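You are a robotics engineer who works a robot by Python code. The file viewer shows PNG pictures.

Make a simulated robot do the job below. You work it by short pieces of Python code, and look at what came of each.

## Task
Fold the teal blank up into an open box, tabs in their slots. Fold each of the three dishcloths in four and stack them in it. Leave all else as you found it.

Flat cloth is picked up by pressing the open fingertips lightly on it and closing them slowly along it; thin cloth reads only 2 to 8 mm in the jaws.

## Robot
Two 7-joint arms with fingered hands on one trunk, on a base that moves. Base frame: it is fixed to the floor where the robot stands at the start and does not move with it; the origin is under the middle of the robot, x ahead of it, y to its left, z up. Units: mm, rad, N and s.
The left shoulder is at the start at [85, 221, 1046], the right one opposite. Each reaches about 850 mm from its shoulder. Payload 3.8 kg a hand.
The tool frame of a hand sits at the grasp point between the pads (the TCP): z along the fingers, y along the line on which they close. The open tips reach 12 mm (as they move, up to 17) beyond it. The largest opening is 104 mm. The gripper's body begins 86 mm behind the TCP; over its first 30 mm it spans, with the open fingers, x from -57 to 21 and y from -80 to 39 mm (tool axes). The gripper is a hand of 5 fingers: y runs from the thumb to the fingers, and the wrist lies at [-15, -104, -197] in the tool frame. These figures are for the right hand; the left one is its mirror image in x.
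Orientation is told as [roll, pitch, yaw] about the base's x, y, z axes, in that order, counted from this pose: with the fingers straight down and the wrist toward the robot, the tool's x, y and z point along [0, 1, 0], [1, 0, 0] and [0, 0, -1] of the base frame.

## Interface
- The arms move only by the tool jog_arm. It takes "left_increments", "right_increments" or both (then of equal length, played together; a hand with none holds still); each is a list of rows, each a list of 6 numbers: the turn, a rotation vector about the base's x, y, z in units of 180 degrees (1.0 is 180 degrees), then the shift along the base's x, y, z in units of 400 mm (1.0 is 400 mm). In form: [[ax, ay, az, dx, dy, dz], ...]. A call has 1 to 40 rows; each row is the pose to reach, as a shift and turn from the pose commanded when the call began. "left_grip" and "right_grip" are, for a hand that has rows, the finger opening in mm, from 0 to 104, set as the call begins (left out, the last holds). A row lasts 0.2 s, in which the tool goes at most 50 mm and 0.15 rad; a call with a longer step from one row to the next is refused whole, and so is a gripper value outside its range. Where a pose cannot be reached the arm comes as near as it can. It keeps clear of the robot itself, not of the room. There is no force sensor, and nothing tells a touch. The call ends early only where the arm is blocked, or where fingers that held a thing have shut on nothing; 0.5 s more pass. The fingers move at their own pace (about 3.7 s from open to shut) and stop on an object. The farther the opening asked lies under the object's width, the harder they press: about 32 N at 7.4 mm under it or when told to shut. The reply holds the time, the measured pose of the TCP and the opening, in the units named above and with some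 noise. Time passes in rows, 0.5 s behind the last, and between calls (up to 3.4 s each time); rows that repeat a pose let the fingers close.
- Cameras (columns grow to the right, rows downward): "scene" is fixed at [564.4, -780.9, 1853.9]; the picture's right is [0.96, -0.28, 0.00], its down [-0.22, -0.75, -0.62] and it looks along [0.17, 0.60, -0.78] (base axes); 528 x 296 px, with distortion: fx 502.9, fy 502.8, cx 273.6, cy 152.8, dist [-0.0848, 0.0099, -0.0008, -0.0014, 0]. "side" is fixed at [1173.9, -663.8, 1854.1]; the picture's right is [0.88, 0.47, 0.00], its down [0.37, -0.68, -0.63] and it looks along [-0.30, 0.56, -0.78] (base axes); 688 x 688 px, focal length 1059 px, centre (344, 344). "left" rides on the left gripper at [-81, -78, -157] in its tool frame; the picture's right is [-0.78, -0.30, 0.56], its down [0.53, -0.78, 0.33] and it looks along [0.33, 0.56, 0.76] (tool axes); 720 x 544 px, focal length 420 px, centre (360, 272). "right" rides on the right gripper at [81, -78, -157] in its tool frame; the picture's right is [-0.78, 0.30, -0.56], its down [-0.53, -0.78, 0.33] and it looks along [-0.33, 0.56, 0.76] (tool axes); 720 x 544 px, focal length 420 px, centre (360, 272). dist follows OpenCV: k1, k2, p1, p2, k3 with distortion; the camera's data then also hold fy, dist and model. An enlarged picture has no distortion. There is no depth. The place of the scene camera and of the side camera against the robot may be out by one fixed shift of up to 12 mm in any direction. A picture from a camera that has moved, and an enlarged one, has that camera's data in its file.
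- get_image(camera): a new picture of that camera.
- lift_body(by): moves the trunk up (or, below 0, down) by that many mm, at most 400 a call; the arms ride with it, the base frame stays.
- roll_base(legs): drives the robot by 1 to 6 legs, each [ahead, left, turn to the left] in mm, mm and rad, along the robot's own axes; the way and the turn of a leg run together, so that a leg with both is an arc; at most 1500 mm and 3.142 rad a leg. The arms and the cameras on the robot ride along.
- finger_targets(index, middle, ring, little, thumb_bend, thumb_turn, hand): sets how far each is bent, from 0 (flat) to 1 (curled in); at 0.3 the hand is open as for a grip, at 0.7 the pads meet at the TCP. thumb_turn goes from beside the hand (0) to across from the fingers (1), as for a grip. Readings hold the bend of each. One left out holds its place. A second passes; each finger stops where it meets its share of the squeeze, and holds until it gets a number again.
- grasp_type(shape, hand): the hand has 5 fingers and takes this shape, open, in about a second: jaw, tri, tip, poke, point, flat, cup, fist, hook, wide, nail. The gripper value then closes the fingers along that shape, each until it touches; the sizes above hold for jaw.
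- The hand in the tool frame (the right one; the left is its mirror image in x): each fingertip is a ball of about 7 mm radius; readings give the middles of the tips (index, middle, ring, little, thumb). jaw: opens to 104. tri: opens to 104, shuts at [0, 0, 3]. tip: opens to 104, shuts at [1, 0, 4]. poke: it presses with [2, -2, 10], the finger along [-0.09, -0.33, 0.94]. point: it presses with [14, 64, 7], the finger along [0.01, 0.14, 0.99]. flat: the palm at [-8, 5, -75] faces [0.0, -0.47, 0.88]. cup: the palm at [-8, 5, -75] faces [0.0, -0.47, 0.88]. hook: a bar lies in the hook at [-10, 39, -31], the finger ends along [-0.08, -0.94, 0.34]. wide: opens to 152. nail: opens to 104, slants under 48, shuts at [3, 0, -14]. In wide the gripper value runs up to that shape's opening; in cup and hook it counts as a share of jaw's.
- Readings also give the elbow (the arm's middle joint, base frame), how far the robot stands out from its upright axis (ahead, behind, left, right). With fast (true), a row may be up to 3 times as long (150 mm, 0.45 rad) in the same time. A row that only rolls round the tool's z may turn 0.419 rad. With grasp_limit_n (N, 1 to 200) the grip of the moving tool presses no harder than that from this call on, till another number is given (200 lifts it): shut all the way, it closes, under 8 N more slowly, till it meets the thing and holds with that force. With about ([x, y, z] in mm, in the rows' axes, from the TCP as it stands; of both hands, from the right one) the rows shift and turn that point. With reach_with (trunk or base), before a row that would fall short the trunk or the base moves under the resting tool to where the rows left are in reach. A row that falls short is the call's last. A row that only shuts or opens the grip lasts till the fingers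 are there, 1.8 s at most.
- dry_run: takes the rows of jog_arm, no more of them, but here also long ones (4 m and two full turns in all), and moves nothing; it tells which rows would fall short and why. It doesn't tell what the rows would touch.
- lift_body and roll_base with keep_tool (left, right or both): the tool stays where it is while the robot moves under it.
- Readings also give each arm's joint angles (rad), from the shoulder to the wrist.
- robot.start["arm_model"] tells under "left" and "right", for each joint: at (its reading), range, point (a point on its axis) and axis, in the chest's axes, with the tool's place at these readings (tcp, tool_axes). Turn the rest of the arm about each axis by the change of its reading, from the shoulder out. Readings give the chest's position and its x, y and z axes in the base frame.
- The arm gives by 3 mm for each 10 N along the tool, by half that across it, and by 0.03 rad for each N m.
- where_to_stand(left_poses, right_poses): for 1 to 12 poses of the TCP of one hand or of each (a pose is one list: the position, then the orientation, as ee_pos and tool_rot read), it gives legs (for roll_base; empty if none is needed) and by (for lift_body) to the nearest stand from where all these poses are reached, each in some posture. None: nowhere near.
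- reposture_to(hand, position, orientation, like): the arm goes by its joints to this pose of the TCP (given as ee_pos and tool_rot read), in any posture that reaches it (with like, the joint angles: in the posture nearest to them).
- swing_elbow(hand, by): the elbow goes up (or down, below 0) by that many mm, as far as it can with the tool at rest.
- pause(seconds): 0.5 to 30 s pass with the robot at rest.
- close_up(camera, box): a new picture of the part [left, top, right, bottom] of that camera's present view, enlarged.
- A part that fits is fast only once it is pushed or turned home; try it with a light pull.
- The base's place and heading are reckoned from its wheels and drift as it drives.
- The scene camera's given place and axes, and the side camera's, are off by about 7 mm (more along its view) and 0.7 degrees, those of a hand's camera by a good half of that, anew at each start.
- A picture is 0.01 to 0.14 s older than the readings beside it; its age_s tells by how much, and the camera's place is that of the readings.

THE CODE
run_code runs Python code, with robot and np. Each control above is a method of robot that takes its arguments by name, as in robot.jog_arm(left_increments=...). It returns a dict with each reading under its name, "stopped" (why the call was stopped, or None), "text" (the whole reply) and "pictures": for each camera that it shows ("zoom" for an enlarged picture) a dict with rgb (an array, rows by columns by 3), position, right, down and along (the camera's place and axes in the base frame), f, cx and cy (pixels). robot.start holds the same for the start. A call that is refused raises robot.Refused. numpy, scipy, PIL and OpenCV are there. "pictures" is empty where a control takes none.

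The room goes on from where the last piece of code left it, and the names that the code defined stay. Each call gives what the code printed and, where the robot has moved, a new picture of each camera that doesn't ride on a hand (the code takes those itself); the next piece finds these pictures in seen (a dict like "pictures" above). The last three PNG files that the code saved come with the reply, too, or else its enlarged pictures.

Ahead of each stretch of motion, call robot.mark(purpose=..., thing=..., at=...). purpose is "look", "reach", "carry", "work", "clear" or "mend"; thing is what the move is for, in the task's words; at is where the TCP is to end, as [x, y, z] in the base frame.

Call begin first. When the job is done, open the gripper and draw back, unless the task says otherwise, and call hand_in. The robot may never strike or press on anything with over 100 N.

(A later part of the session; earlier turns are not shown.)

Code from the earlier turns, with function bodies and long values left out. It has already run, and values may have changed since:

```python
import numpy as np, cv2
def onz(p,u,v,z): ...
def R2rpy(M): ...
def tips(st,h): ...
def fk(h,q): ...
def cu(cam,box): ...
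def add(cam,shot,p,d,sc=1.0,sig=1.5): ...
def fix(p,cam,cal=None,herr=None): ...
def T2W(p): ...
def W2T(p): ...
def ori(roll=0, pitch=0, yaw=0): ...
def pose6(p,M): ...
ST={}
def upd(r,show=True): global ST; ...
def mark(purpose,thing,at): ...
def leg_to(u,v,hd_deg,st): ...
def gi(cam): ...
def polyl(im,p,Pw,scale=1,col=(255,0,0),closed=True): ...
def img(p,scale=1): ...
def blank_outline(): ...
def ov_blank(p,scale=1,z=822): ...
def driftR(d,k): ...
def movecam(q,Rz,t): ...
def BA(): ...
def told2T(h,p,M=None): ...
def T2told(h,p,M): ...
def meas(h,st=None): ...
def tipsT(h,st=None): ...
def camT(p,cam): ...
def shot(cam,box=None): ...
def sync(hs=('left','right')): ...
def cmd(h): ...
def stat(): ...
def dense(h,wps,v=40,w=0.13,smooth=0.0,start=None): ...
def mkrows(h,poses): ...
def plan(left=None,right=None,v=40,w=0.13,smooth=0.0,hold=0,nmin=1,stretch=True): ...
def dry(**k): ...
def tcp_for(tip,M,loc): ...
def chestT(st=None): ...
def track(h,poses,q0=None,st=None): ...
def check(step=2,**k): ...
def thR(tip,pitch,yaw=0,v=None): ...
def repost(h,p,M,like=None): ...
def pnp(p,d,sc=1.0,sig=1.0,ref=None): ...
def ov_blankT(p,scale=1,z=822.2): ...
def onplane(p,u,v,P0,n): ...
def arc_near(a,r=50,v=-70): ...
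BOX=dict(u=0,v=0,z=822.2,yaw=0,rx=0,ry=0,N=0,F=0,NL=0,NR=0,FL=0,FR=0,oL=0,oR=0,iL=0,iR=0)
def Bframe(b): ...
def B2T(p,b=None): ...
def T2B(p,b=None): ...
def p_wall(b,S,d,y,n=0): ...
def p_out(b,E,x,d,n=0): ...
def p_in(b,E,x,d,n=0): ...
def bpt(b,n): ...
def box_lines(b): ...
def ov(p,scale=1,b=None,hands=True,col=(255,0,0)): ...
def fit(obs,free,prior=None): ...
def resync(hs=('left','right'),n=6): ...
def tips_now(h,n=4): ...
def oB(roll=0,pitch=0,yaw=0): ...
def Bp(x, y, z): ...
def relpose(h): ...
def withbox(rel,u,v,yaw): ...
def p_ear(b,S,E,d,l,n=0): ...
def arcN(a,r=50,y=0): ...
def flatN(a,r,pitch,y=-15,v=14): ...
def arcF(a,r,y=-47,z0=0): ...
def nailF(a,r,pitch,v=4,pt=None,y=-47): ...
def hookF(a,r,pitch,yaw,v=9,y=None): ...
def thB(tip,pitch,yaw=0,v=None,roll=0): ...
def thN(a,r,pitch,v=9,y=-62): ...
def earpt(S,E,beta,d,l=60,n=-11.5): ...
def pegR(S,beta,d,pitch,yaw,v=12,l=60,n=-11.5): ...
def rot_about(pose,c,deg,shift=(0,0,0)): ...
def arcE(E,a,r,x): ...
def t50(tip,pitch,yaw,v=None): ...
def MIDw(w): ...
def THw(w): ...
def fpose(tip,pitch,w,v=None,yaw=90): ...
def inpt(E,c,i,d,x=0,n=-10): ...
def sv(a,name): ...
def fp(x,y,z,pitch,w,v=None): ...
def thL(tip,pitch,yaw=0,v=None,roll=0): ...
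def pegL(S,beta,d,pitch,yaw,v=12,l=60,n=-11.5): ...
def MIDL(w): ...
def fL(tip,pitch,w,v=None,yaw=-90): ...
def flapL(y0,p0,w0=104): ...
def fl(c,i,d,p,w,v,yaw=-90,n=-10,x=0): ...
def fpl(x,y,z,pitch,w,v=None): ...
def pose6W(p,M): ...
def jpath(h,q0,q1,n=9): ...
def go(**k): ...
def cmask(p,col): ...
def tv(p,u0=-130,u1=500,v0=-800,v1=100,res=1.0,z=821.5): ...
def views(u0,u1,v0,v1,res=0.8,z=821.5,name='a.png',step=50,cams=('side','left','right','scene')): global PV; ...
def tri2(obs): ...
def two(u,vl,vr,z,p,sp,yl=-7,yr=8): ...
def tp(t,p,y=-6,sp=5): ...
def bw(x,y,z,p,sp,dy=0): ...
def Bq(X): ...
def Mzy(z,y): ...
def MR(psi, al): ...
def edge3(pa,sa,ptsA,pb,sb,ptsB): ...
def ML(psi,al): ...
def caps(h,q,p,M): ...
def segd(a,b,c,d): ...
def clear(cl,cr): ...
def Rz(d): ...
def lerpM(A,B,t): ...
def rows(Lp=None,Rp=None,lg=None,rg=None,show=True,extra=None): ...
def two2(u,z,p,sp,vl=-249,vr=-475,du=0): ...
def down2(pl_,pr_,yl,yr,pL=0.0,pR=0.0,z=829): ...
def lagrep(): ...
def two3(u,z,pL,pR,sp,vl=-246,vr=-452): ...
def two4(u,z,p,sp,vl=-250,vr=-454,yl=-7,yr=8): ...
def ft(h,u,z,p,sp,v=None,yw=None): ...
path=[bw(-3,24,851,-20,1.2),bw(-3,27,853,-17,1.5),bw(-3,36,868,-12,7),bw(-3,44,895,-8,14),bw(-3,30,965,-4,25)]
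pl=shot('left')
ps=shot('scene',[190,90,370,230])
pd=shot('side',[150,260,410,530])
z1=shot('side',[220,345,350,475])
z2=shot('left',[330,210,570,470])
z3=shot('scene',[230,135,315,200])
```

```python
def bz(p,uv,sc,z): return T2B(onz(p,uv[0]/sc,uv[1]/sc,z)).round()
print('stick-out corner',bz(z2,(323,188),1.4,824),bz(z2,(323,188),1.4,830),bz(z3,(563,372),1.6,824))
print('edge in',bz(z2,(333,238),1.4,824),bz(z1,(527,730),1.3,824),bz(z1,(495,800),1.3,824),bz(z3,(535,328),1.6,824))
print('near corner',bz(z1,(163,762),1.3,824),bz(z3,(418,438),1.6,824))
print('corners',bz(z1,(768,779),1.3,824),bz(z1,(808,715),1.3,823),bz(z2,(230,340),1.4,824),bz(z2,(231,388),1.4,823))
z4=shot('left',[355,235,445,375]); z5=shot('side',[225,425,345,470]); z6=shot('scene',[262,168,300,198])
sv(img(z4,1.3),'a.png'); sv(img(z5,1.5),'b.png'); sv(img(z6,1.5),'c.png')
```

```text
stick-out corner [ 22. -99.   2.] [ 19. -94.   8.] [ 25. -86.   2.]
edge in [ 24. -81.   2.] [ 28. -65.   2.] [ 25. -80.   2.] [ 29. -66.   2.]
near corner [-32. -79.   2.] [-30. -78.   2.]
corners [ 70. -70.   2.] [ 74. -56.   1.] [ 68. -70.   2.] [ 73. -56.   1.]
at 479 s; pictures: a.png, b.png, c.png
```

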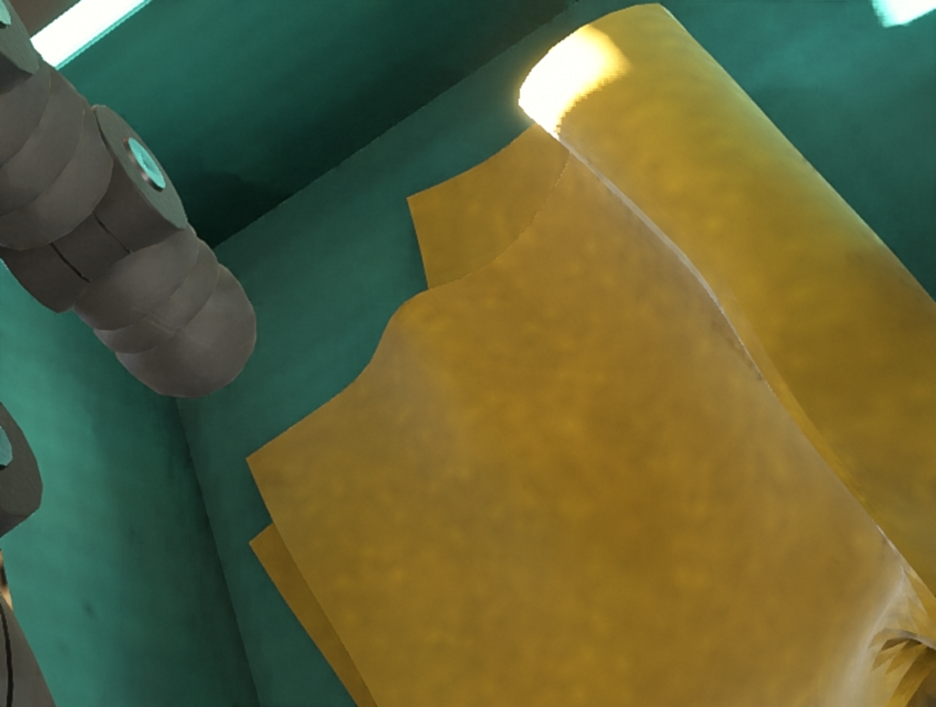

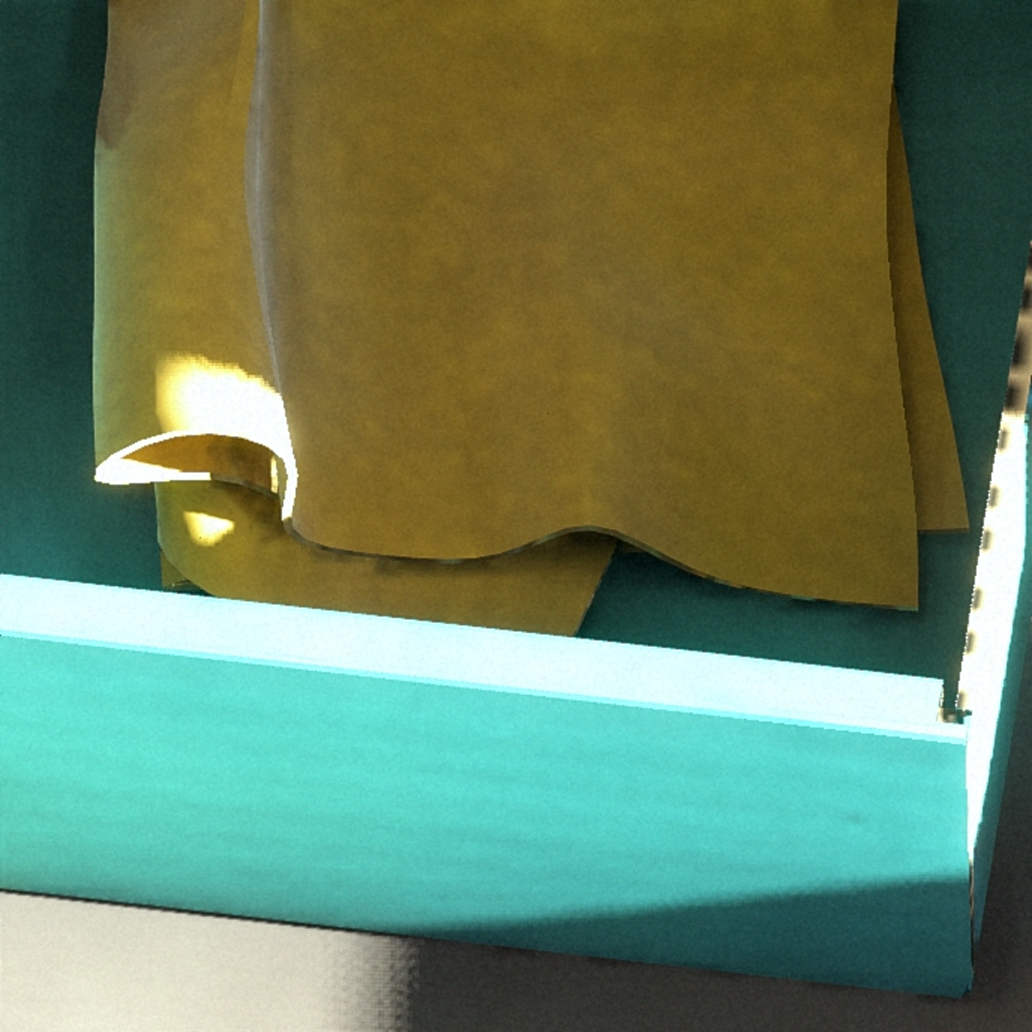

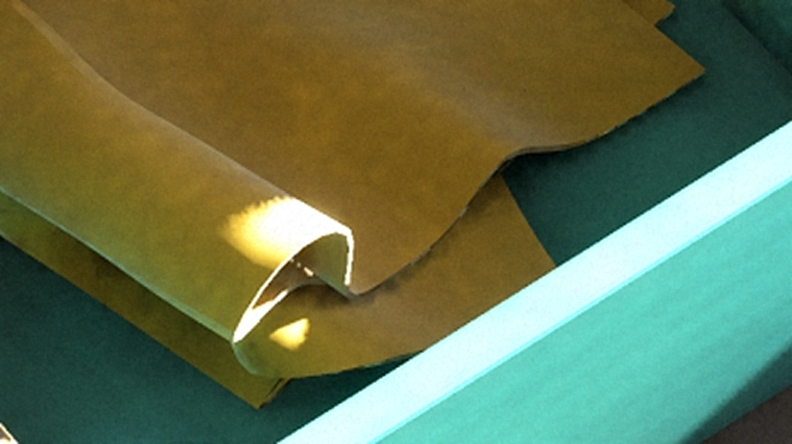

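```python
tgt=B2T([16,-91,0]); print(tgt)
mark('mend','yellow dishcloth',[tgt[0]-63,tgt[1]+20,838])
r=robot.grasp_type(shape='point',hand='left'); upd(r,False)
print(np.round(ST['left_fingertips'],1),ST['left_bend'])
pl=shot('left'); pd=shot('side',[200,190,400,390]); ps=shot('scene',[200,50,320,160])
sv(img(pl,1.2),'a.png'); sv(img(pd),'b.png'); sv(img(ps,1.5),'c.png')
```

```text
[  17.7 -134.3  822.2]
[[-14.1  65.2  -1.1]
 [ 10.5  -7.5 -55.2]
 [ 25.5 -10.3 -56.7]
 [ 37.9 -11.1 -61.2]
 [-18.6  31.8 -26.8]] [0.28, 0.98, 0.96, 0.96, 1.0, 0.6]
at 480 s; pictures: scene, side, a.png, b.png, c.png
```

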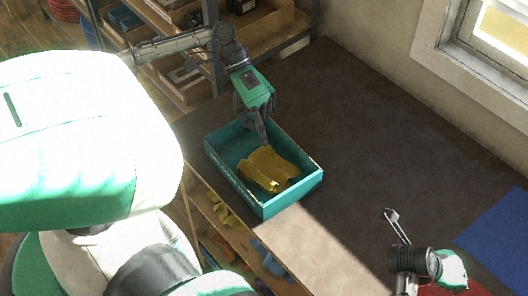

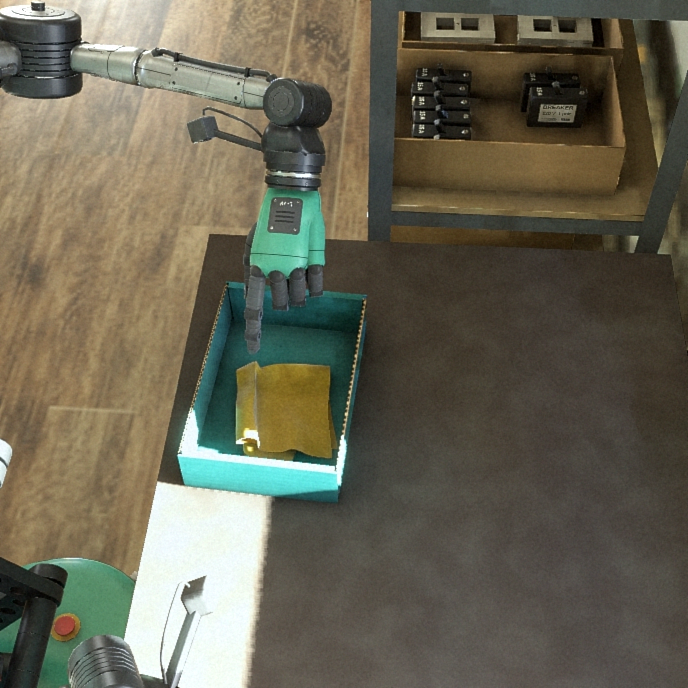

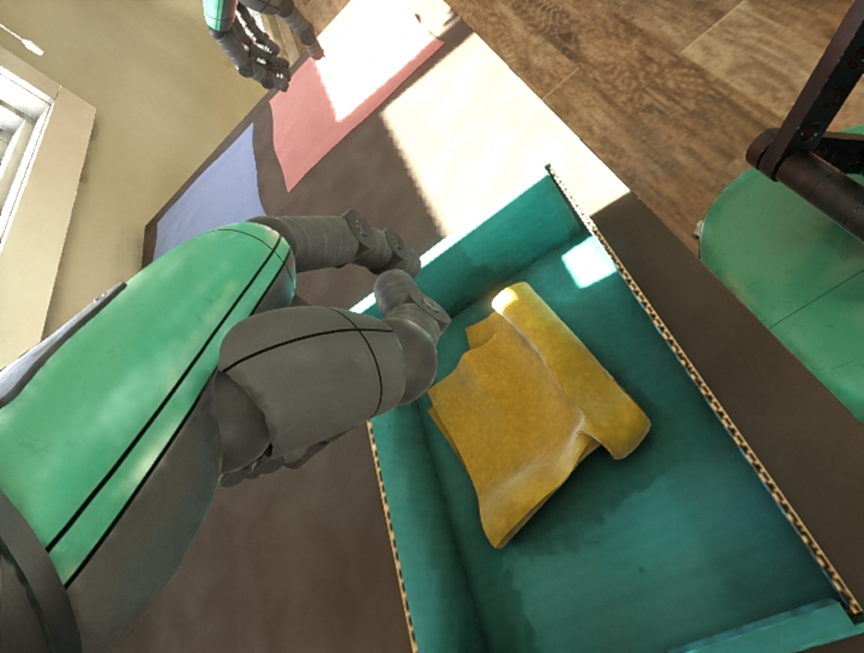

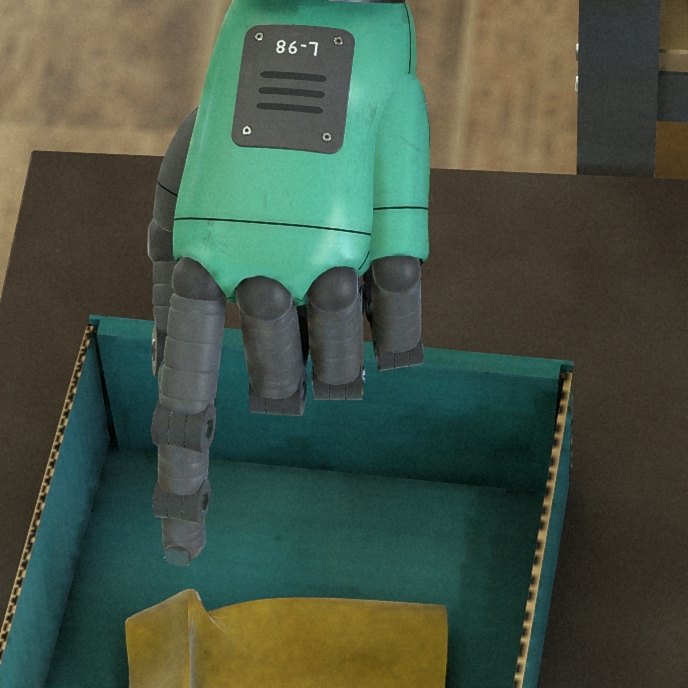

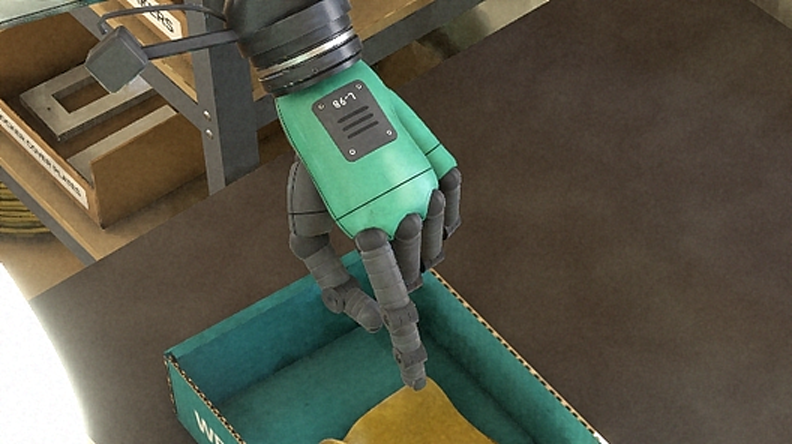

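```python
IDX=np.array([-14.1,65.2,-1.1])
def fp(x,y,z,p,sp,yw=0,roll=0):
    M=ori(roll,p,BOX['yaw']+yw); q=B2T(np.array([x,y,0.])); return (np.array([q[0],q[1],z])-M@IDX,M,sp)
path=[fp(8,-70,950,5,25,-40),fp(15,-90,900,11,18,-6),fp(15,-91,865,12,12),fp(15,-91,840,12,7)]
check(step=4,left=path,smooth=0.6)
mark('mend','yellow dishcloth',path[-1][0])
r=go(left=path,smooth=0.6)
print(T2B(tipsT('left')[0]).round(1),T2B(tipsT('left')[4]).round(1))
pl=shot('left'); pd=shot('side',[180,370,380,520]); ps=shot('scene',[220,120,340,220])
sv(img(pl,1.4),'a.png'); sv(img(pd,1.3),'b.png'); sv(img(ps,1.5),'c.png')
```

```text
left
  0 [  2. -19. 963.] [0.78, 1.02, -0.75, 1.71, 1.78, -1.32, -1.07] err 0.0 elb [-292.  223. 1132.] d 453
  4 [-17. -46. 957.] [0.7, 1.14, -0.78, 2.03, 1.41, -1.07, -0.31] err 0.0 elb [-318.  240. 1144.] d 379
  8 [-35. -81. 935.] [0.66, 1.01, -0.85, 2.18, 0.89, -1.24, 0.49] err 0.0 elb [-305.  221. 1114.] d 340
  12 [ -45. -112.  894.] [0.63, 0.82, -0.95, 2.15, 0.59, -1.47, 0.93] err 0.0 elb [-288.  182. 1072.] d 349
  16 [ -46. -116.  859.] [0.58, 0.79, -0.99, 2.08, 0.51, -1.42, 0.98] err 0.0 elb [-293.  174. 1060.] d 365
  17 [ -46. -116.  852.] [0.58, 0.78, -0.99, 2.07, 0.5, -1.41, 0.98] err 0.0 elb [-294.  173. 1059.] d 368
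left T [ -46.4 -115.6  853.6] [-0.2 12.  -3.6] lag [-0.1  0.5  1.1] [-0.2  0.   0.1] w 96.0 point [0.29, 1.0, 1.0, 1.0, 0.98, 0.87] q [0.6, 0.8, -1.02, 2.08, 0.51, -1.4, 1.0] elb [-288.  170. 1062.]
right T [  44.9 -524.6  905.5] [  0.4   0.1 -20. ] lag [-0.1  0.4  0.5] [ 0.4 -0.  -0. ] w 40.2 wide [0.54, 0.55, 0.54, 0.54, 0.55, 1.0] q [0.31, 0.86, -0.42, 1.99, 0.39, -1.39, 0.95] elb [-333. -677. 1057.]
t 484.6 base T [-438.6 -242. ] 0.4 chest [-453.7 -244.1 1246.2] bow 3.0 [-317.0, 139.0]
[ 11.4 -90.   18.9] [-13.4 -93.9  50.9]
at 485 s; pictures: scene, side, a.png, b.png, c.png
```

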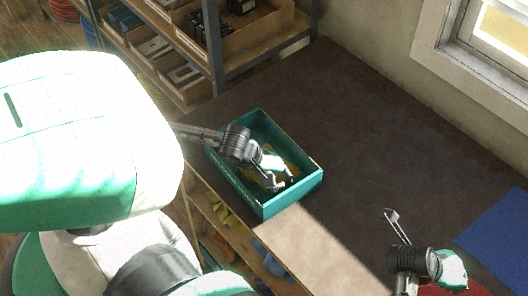

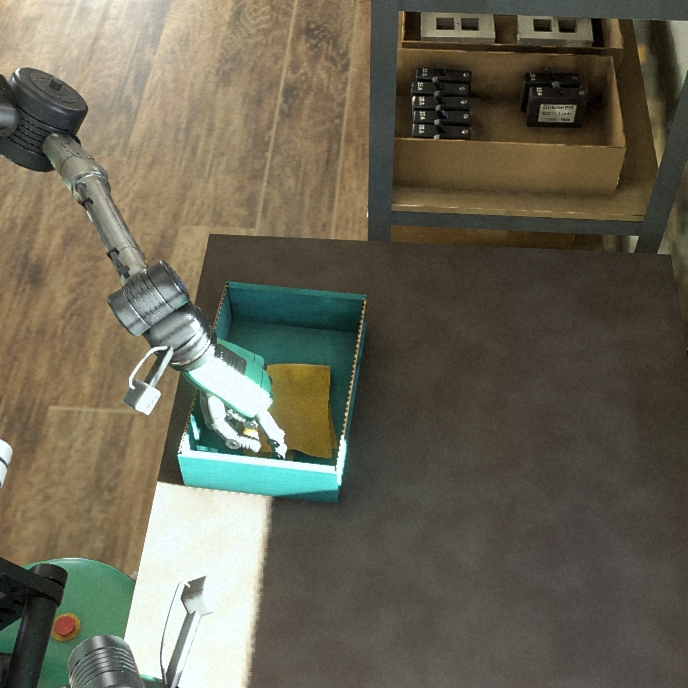

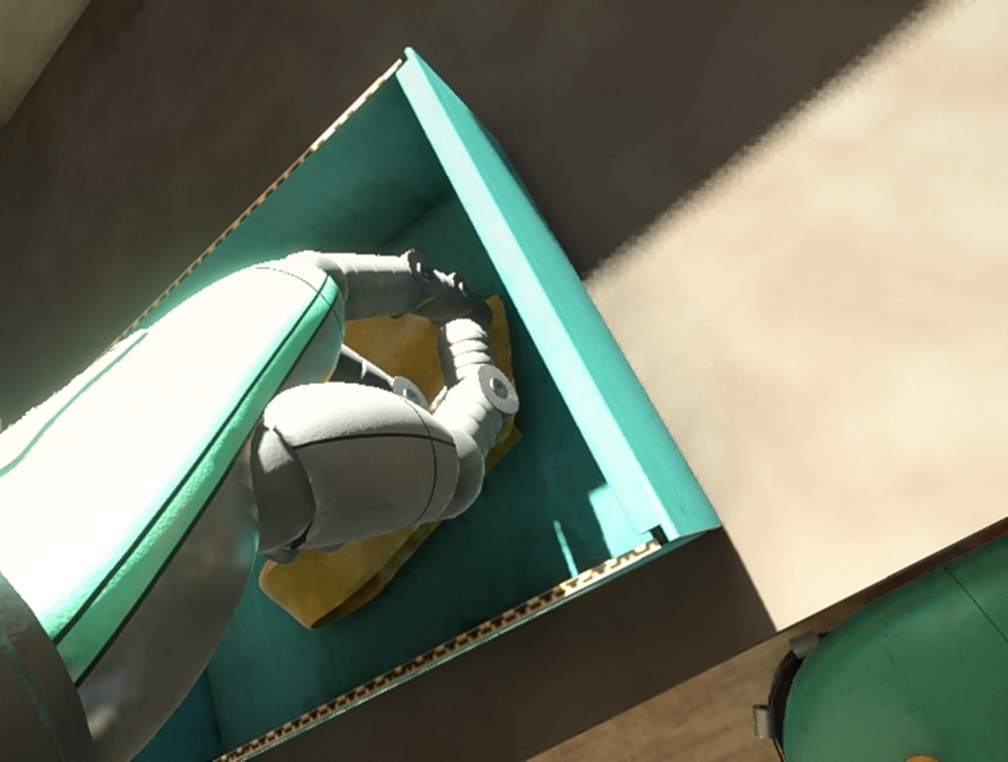

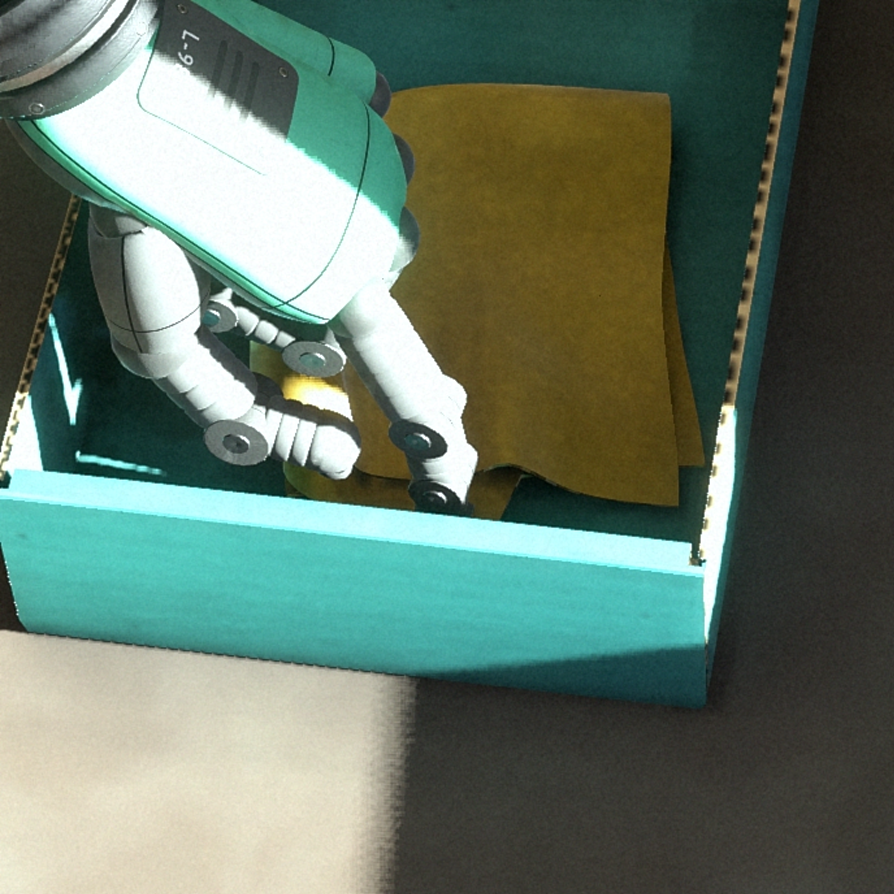

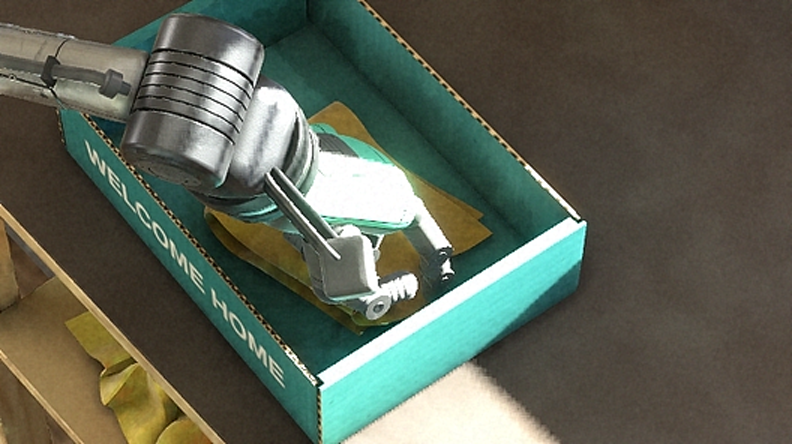

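```python
print(np.round(ST['left_fingertips'],1))
print('corner',bz(pl,(498,295),1.4,823.5),'edge',bz(pl,(513,370),1.4,824),'near',bz(pl,(522,434),1.4,823.5),'far upper corner?',bz(pl,(413,248),1.4,824))
z=shot('left',[280,160,400,330]); sv(img(z,1.5),'a.png')
```

```text
[[-13.7  61.8  -0.3]
 [ 10.1  -6.9 -57.6]
 [ 24.7  -9.1 -62.3]
 [ 37.8  -9.5 -66.6]
 [-17.6  30.9 -26.5]]
corner [ 24. -96.   1.] edge [ -7. -88.   2.] near [-31. -80.   1.] far upper corner? [ 69. -71.   2.]
at 485 s; pictures: a.png
```

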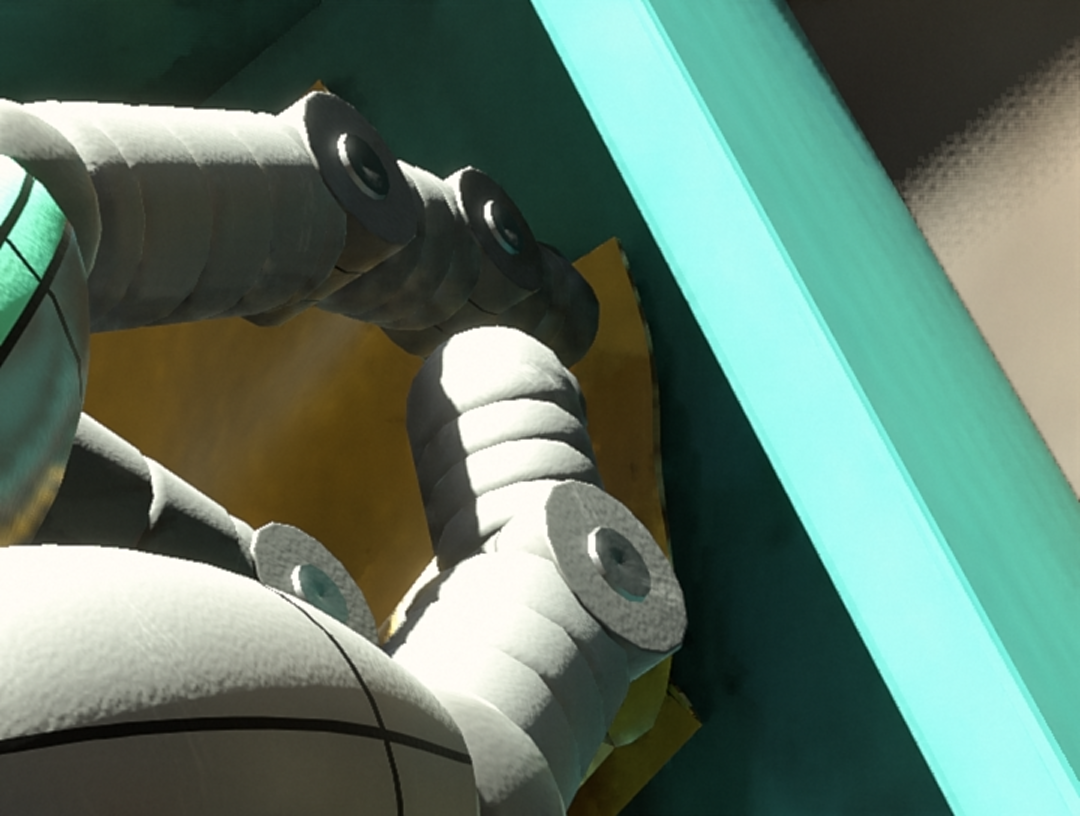

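```python
za=shot('left',[335,195,395,275]); zb=shot('left',[335,275,395,345]); zc=shot('scene',[262,182,292,200])
def gain(a,g): return np.clip(255*(np.asarray(a,float)/255*g)**0.8,0,255)
sv(gain(img(za,1.5),2),'a.png'); sv(gain(img(zb,1.5),2),'b.png'); sv(gain(img(zc,1.5),1.5),'c.png')
```

```text
at 485 s; pictures: a.png, b.png, c.png
```

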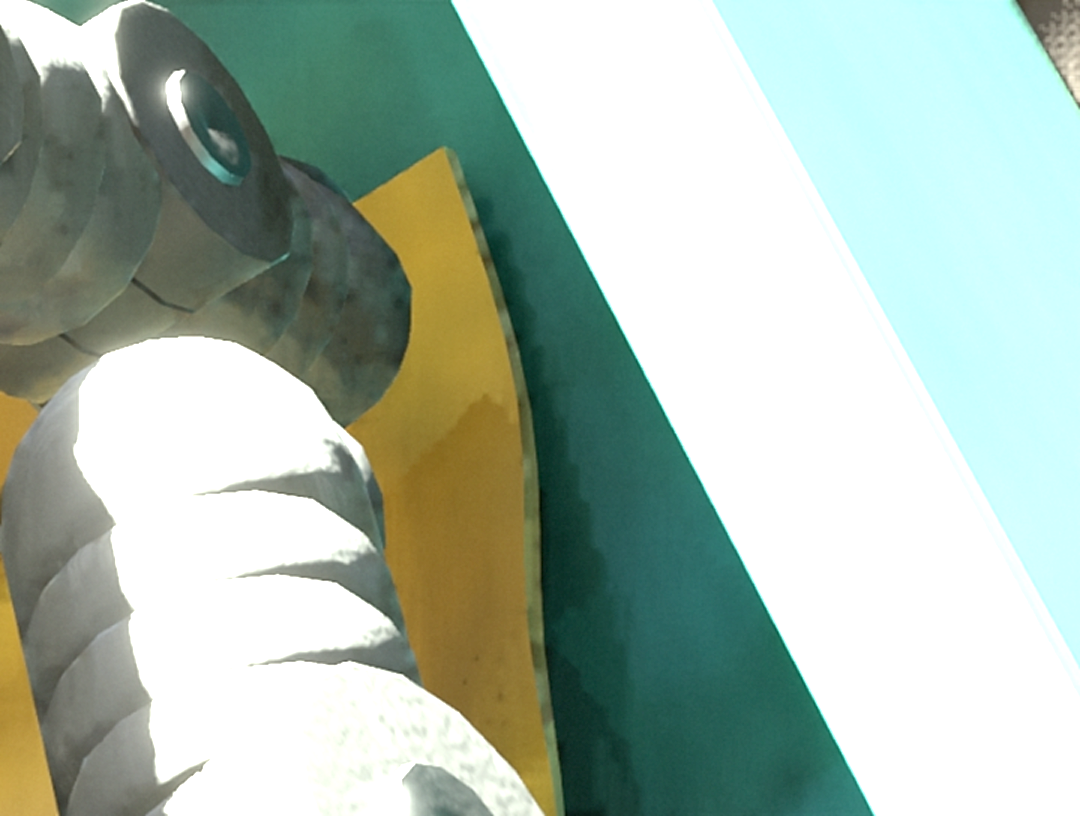

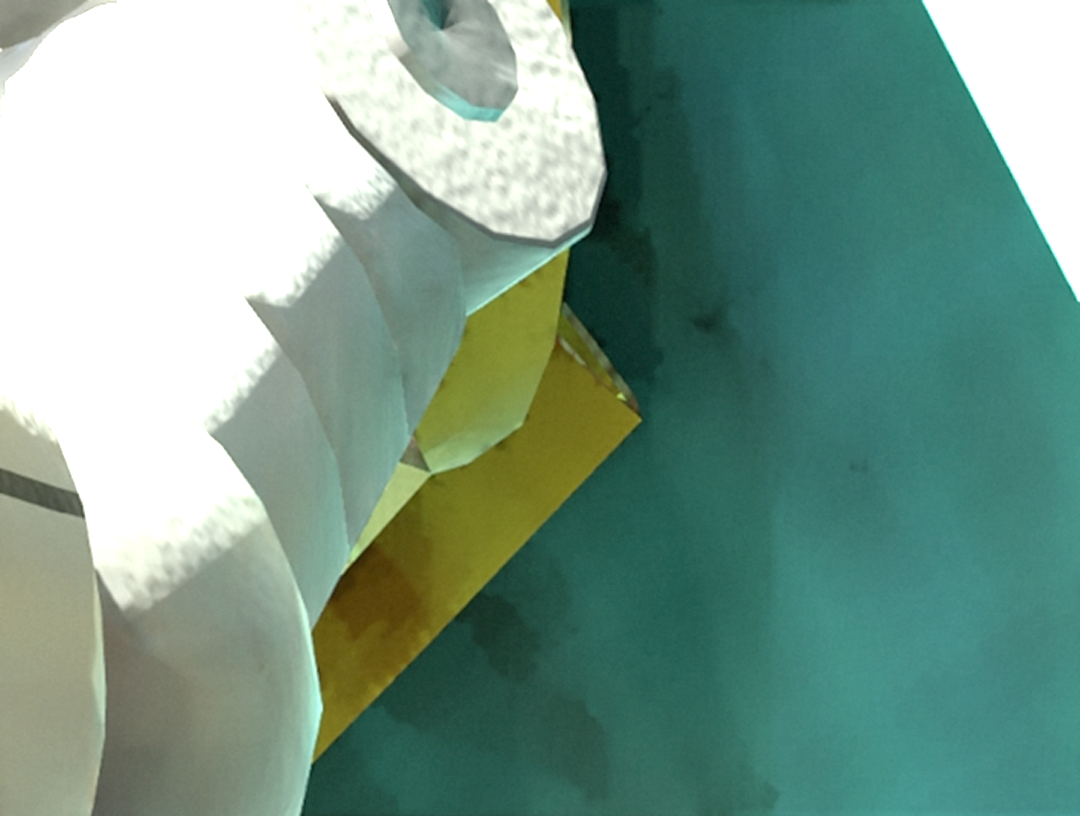

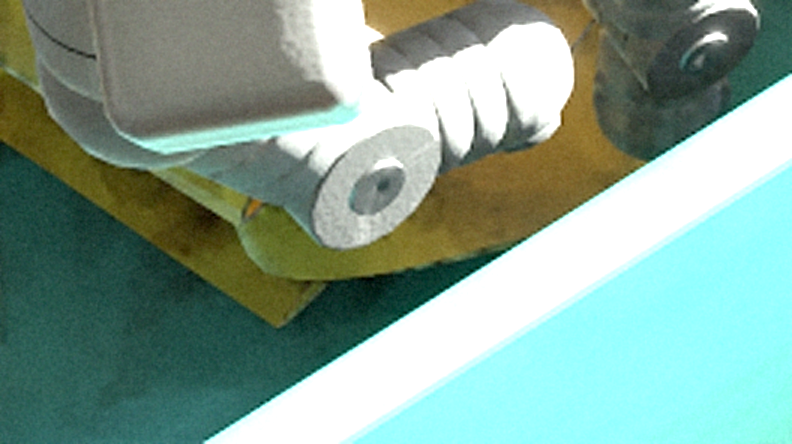

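```python
IDX=np.array([-13.7,61.8,-0.3])
mark('mend','yellow dishcloth',fp(35,-88,828,10,5)[0])
r=go(left=[fp(17,-90,833,12,5),fp(17,-90,828.3,12,2.5),fp(35,-88,828.3,10,5)],smooth=0.2,show=False)
lagrep(); print(T2B(tipsT('left')[0]).round(1),np.round(ST['left_fingertips'][0],1))
pl=shot('left'); pd=shot('side',[180,370,380,520]); ps=shot('scene',[220,120,340,220])
sv(gain(img(pl,1.4),1.5),'a.png'); sv(img(pd,1.3),'b.png'); sv(img(ps,1.5),'c.png')
```

```text
left lag z 1.5 tool rot [ 0.  -0.2  0.1] tips z [829.5 898.1 861. ]
right lag z 0.5 tool rot [0.1 0.4 0. ] tips z [901.6 900.8 902.2]
[ 35.7 -88.1   7.3] [-14.3  62.    0. ]
at 487 s; pictures: scene, side, a.png, b.png, c.png
```

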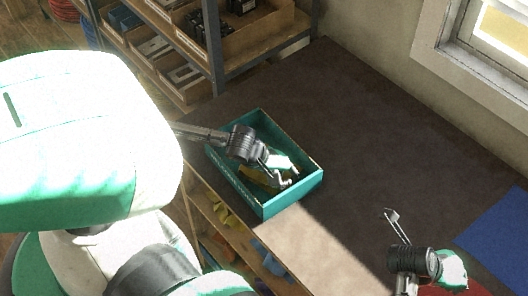

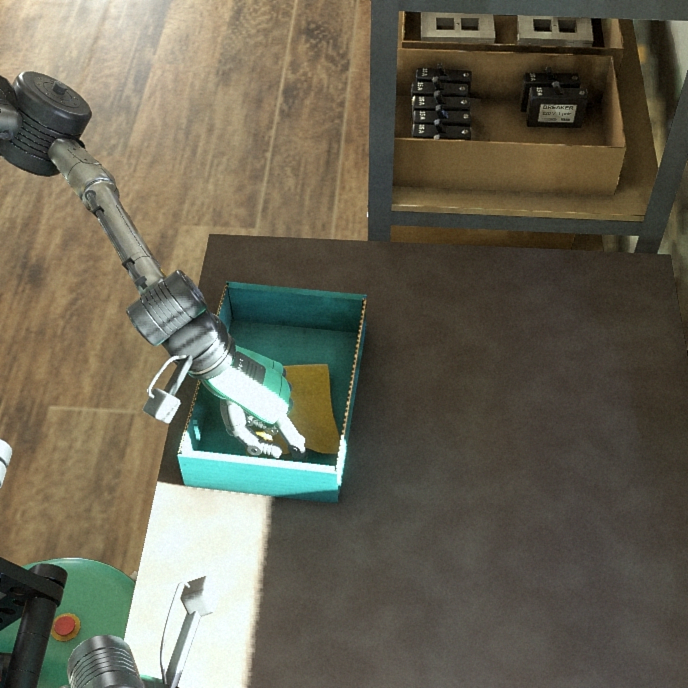

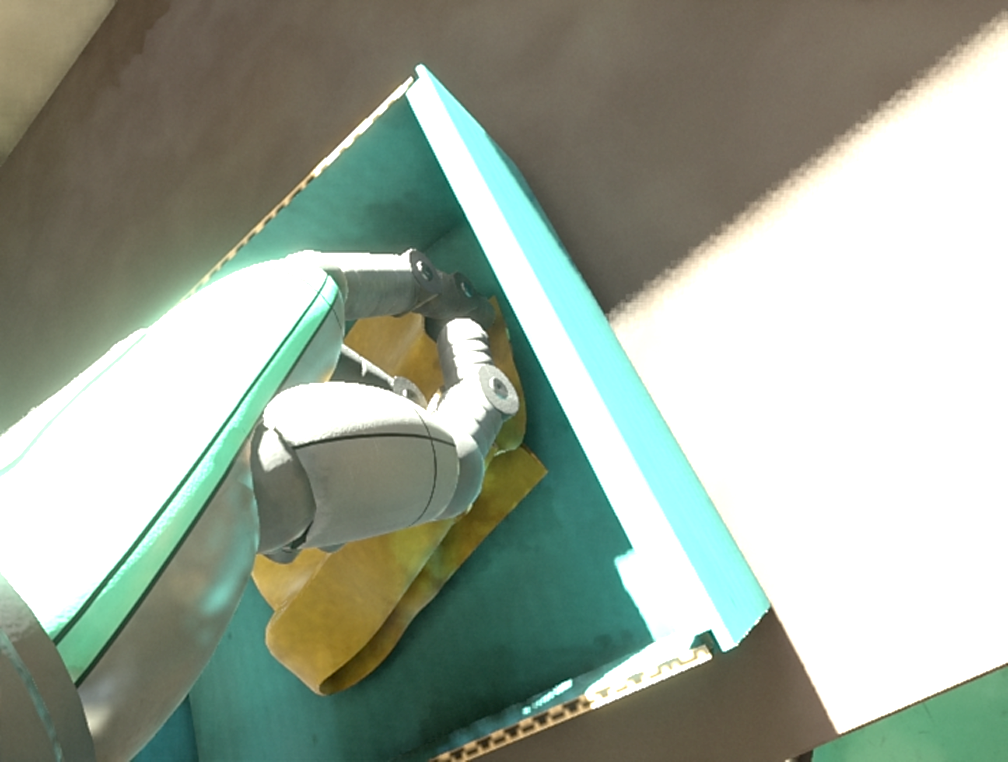

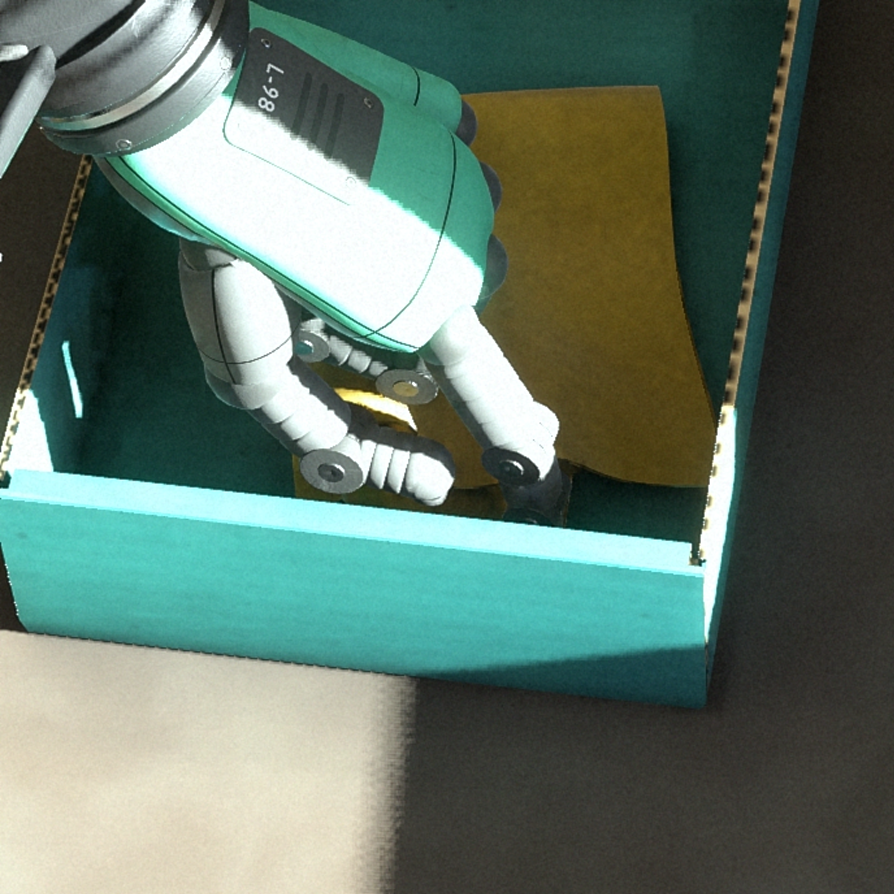

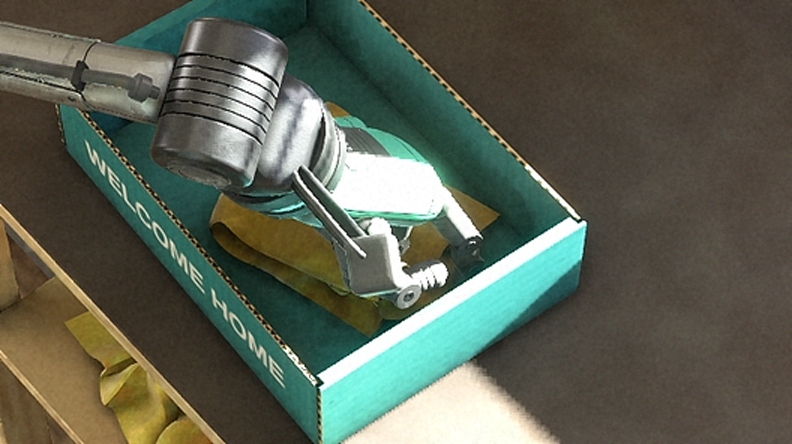

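```python
mark('mend','yellow dishcloth',cmd('left')[0])
r=robot.finger_targets(thumb_bend=0.78,thumb_turn=1.0,hand='left'); upd(r,False)
print(T2B(tipsT('left')[0]).round(1),T2B(tipsT('left')[4]).round(1),np.round(ST['left_fingertips'][4],1),ST['left_bend']); lagrep()
pl=shot('left'); pd=shot('side',[180,370,380,520]); ps=shot('scene',[220,120,340,220])
sv(gain(img(pl,1.4),1.5),'a.png'); sv(img(pd,1.3),'b.png'); sv(img(ps,1.5),'c.png')
```

```text
[ 35.8 -88.9   7. ] [-16.1 -78.1  22.8] [-3.9  9.  -6.3] [0.28, 1.0, 1.0, 1.0, 0.83, 0.98]
left lag z 1.6 tool rot [-0.1 -0.2  0.1] tips z [829.2 898.2 845. ]
right lag z 0.6 tool rot [0.1 0.4 0. ] tips z [901.7 900.9 902.3]
at 488 s; pictures: scene, side, a.png, b.png, c.png
```

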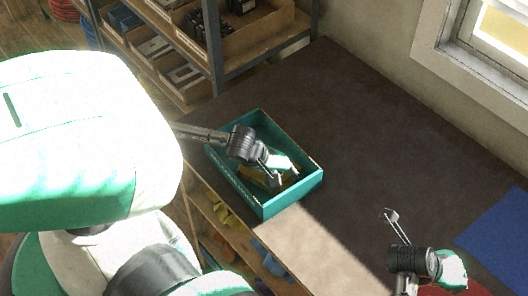

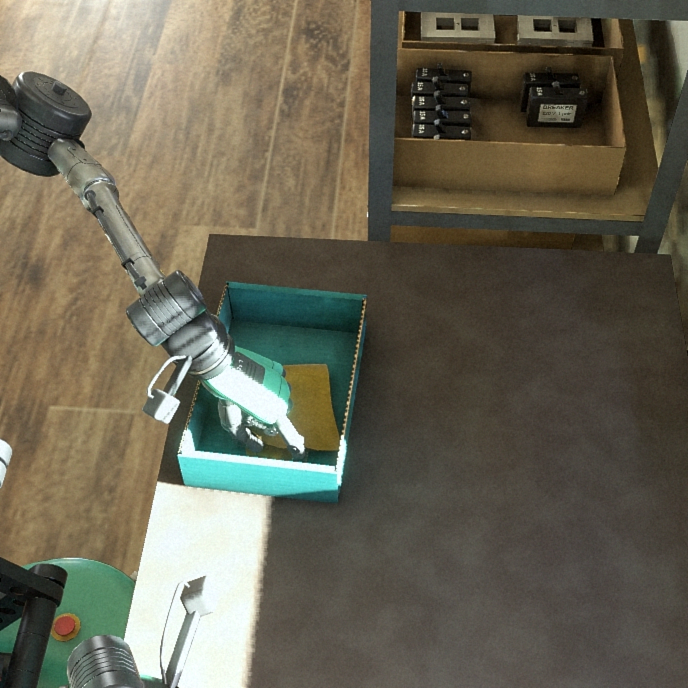

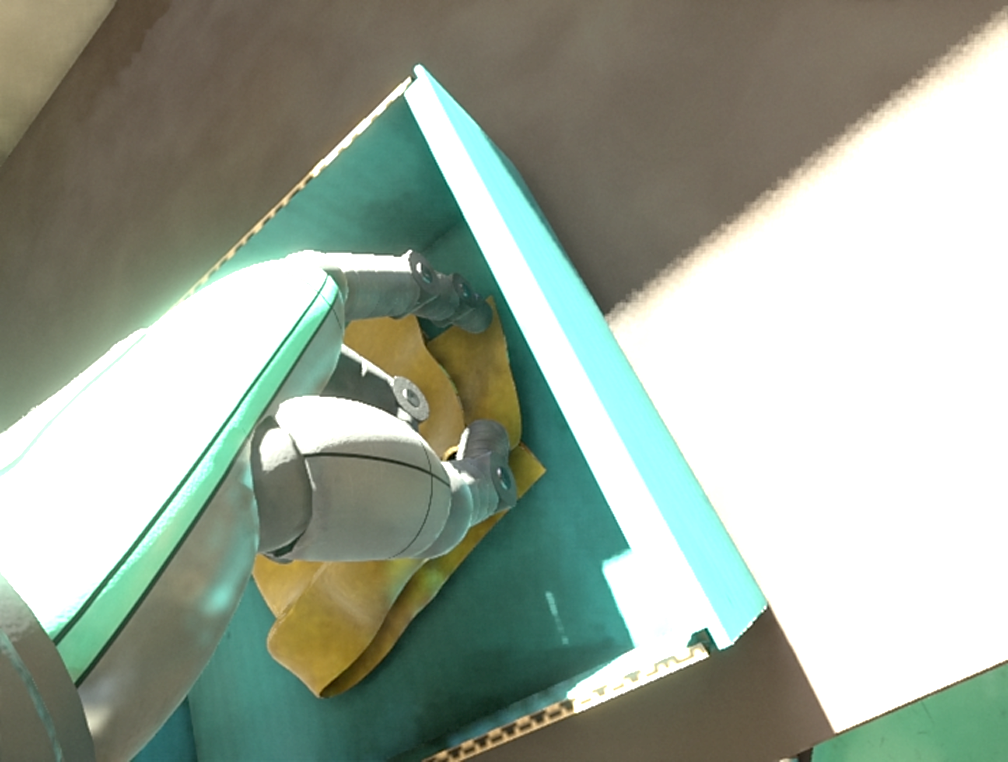

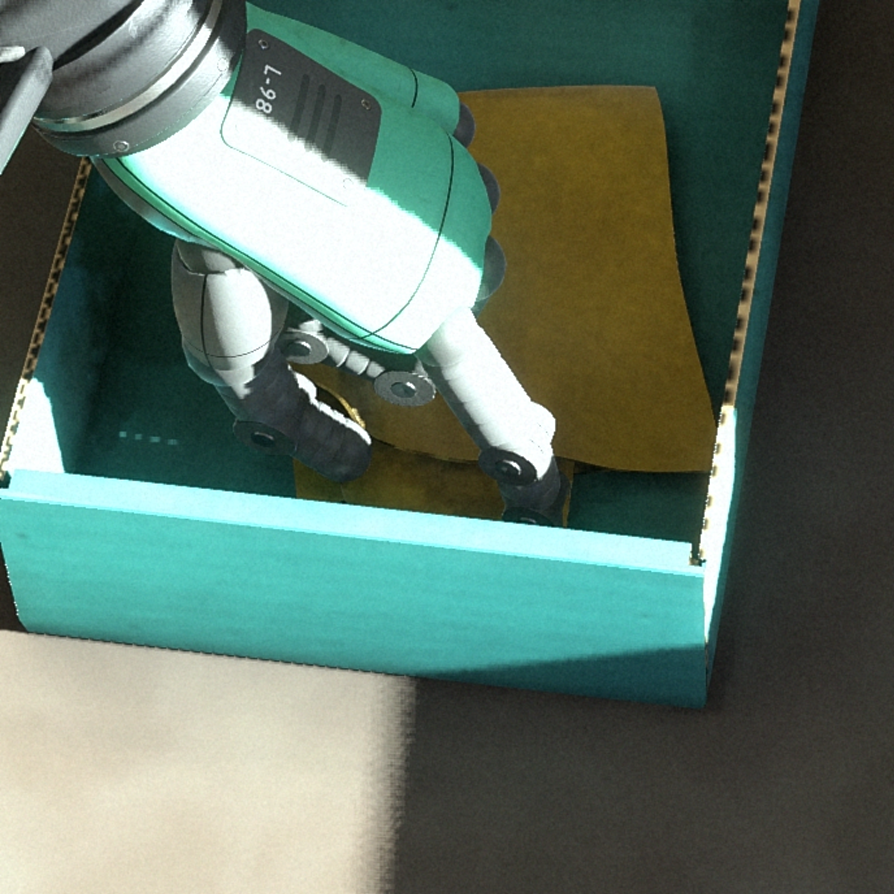

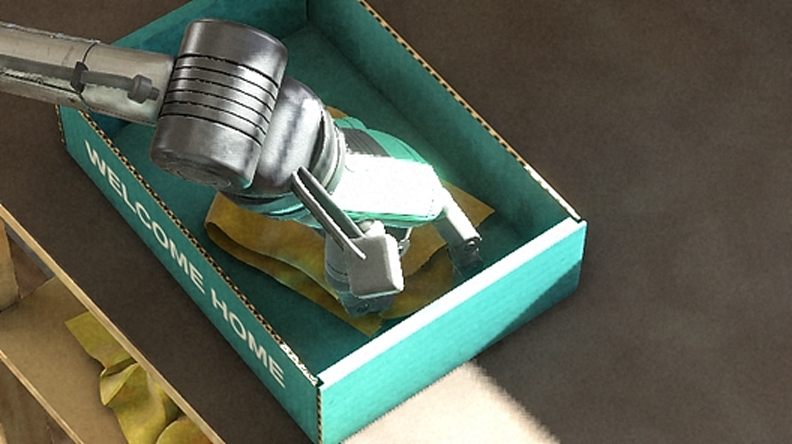

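```python
za=shot('left',[270,200,410,370]); zb=shot('side',[225,415,345,470]); zc=shot('scene',[235,150,305,200])
sv(gain(img(za,1.5),2),'a.png'); sv(gain(img(zb,1.5),2),'b.png'); sv(gain(img(zc,1.5),1.7),'c.png')
print('C',bz(pl,(493,298),1.4,823.5),'A',bz(ps,(495,210),1.5,824),'top edge',[bz(pl,a,1.4,826) for a in [(415,316),(427,345),(455,390),(464,425)]])
```

```text
C [ 41. -95.   1.] A [ 82. -58.   2.] top edge [array([ 55., -63.,   4.]), array([ 40., -63.,   4.]), array([ 17., -66.,   4.]), array([  3., -64.,   4.])]
at 488 s; pictures: a.png, b.png, c.png
```

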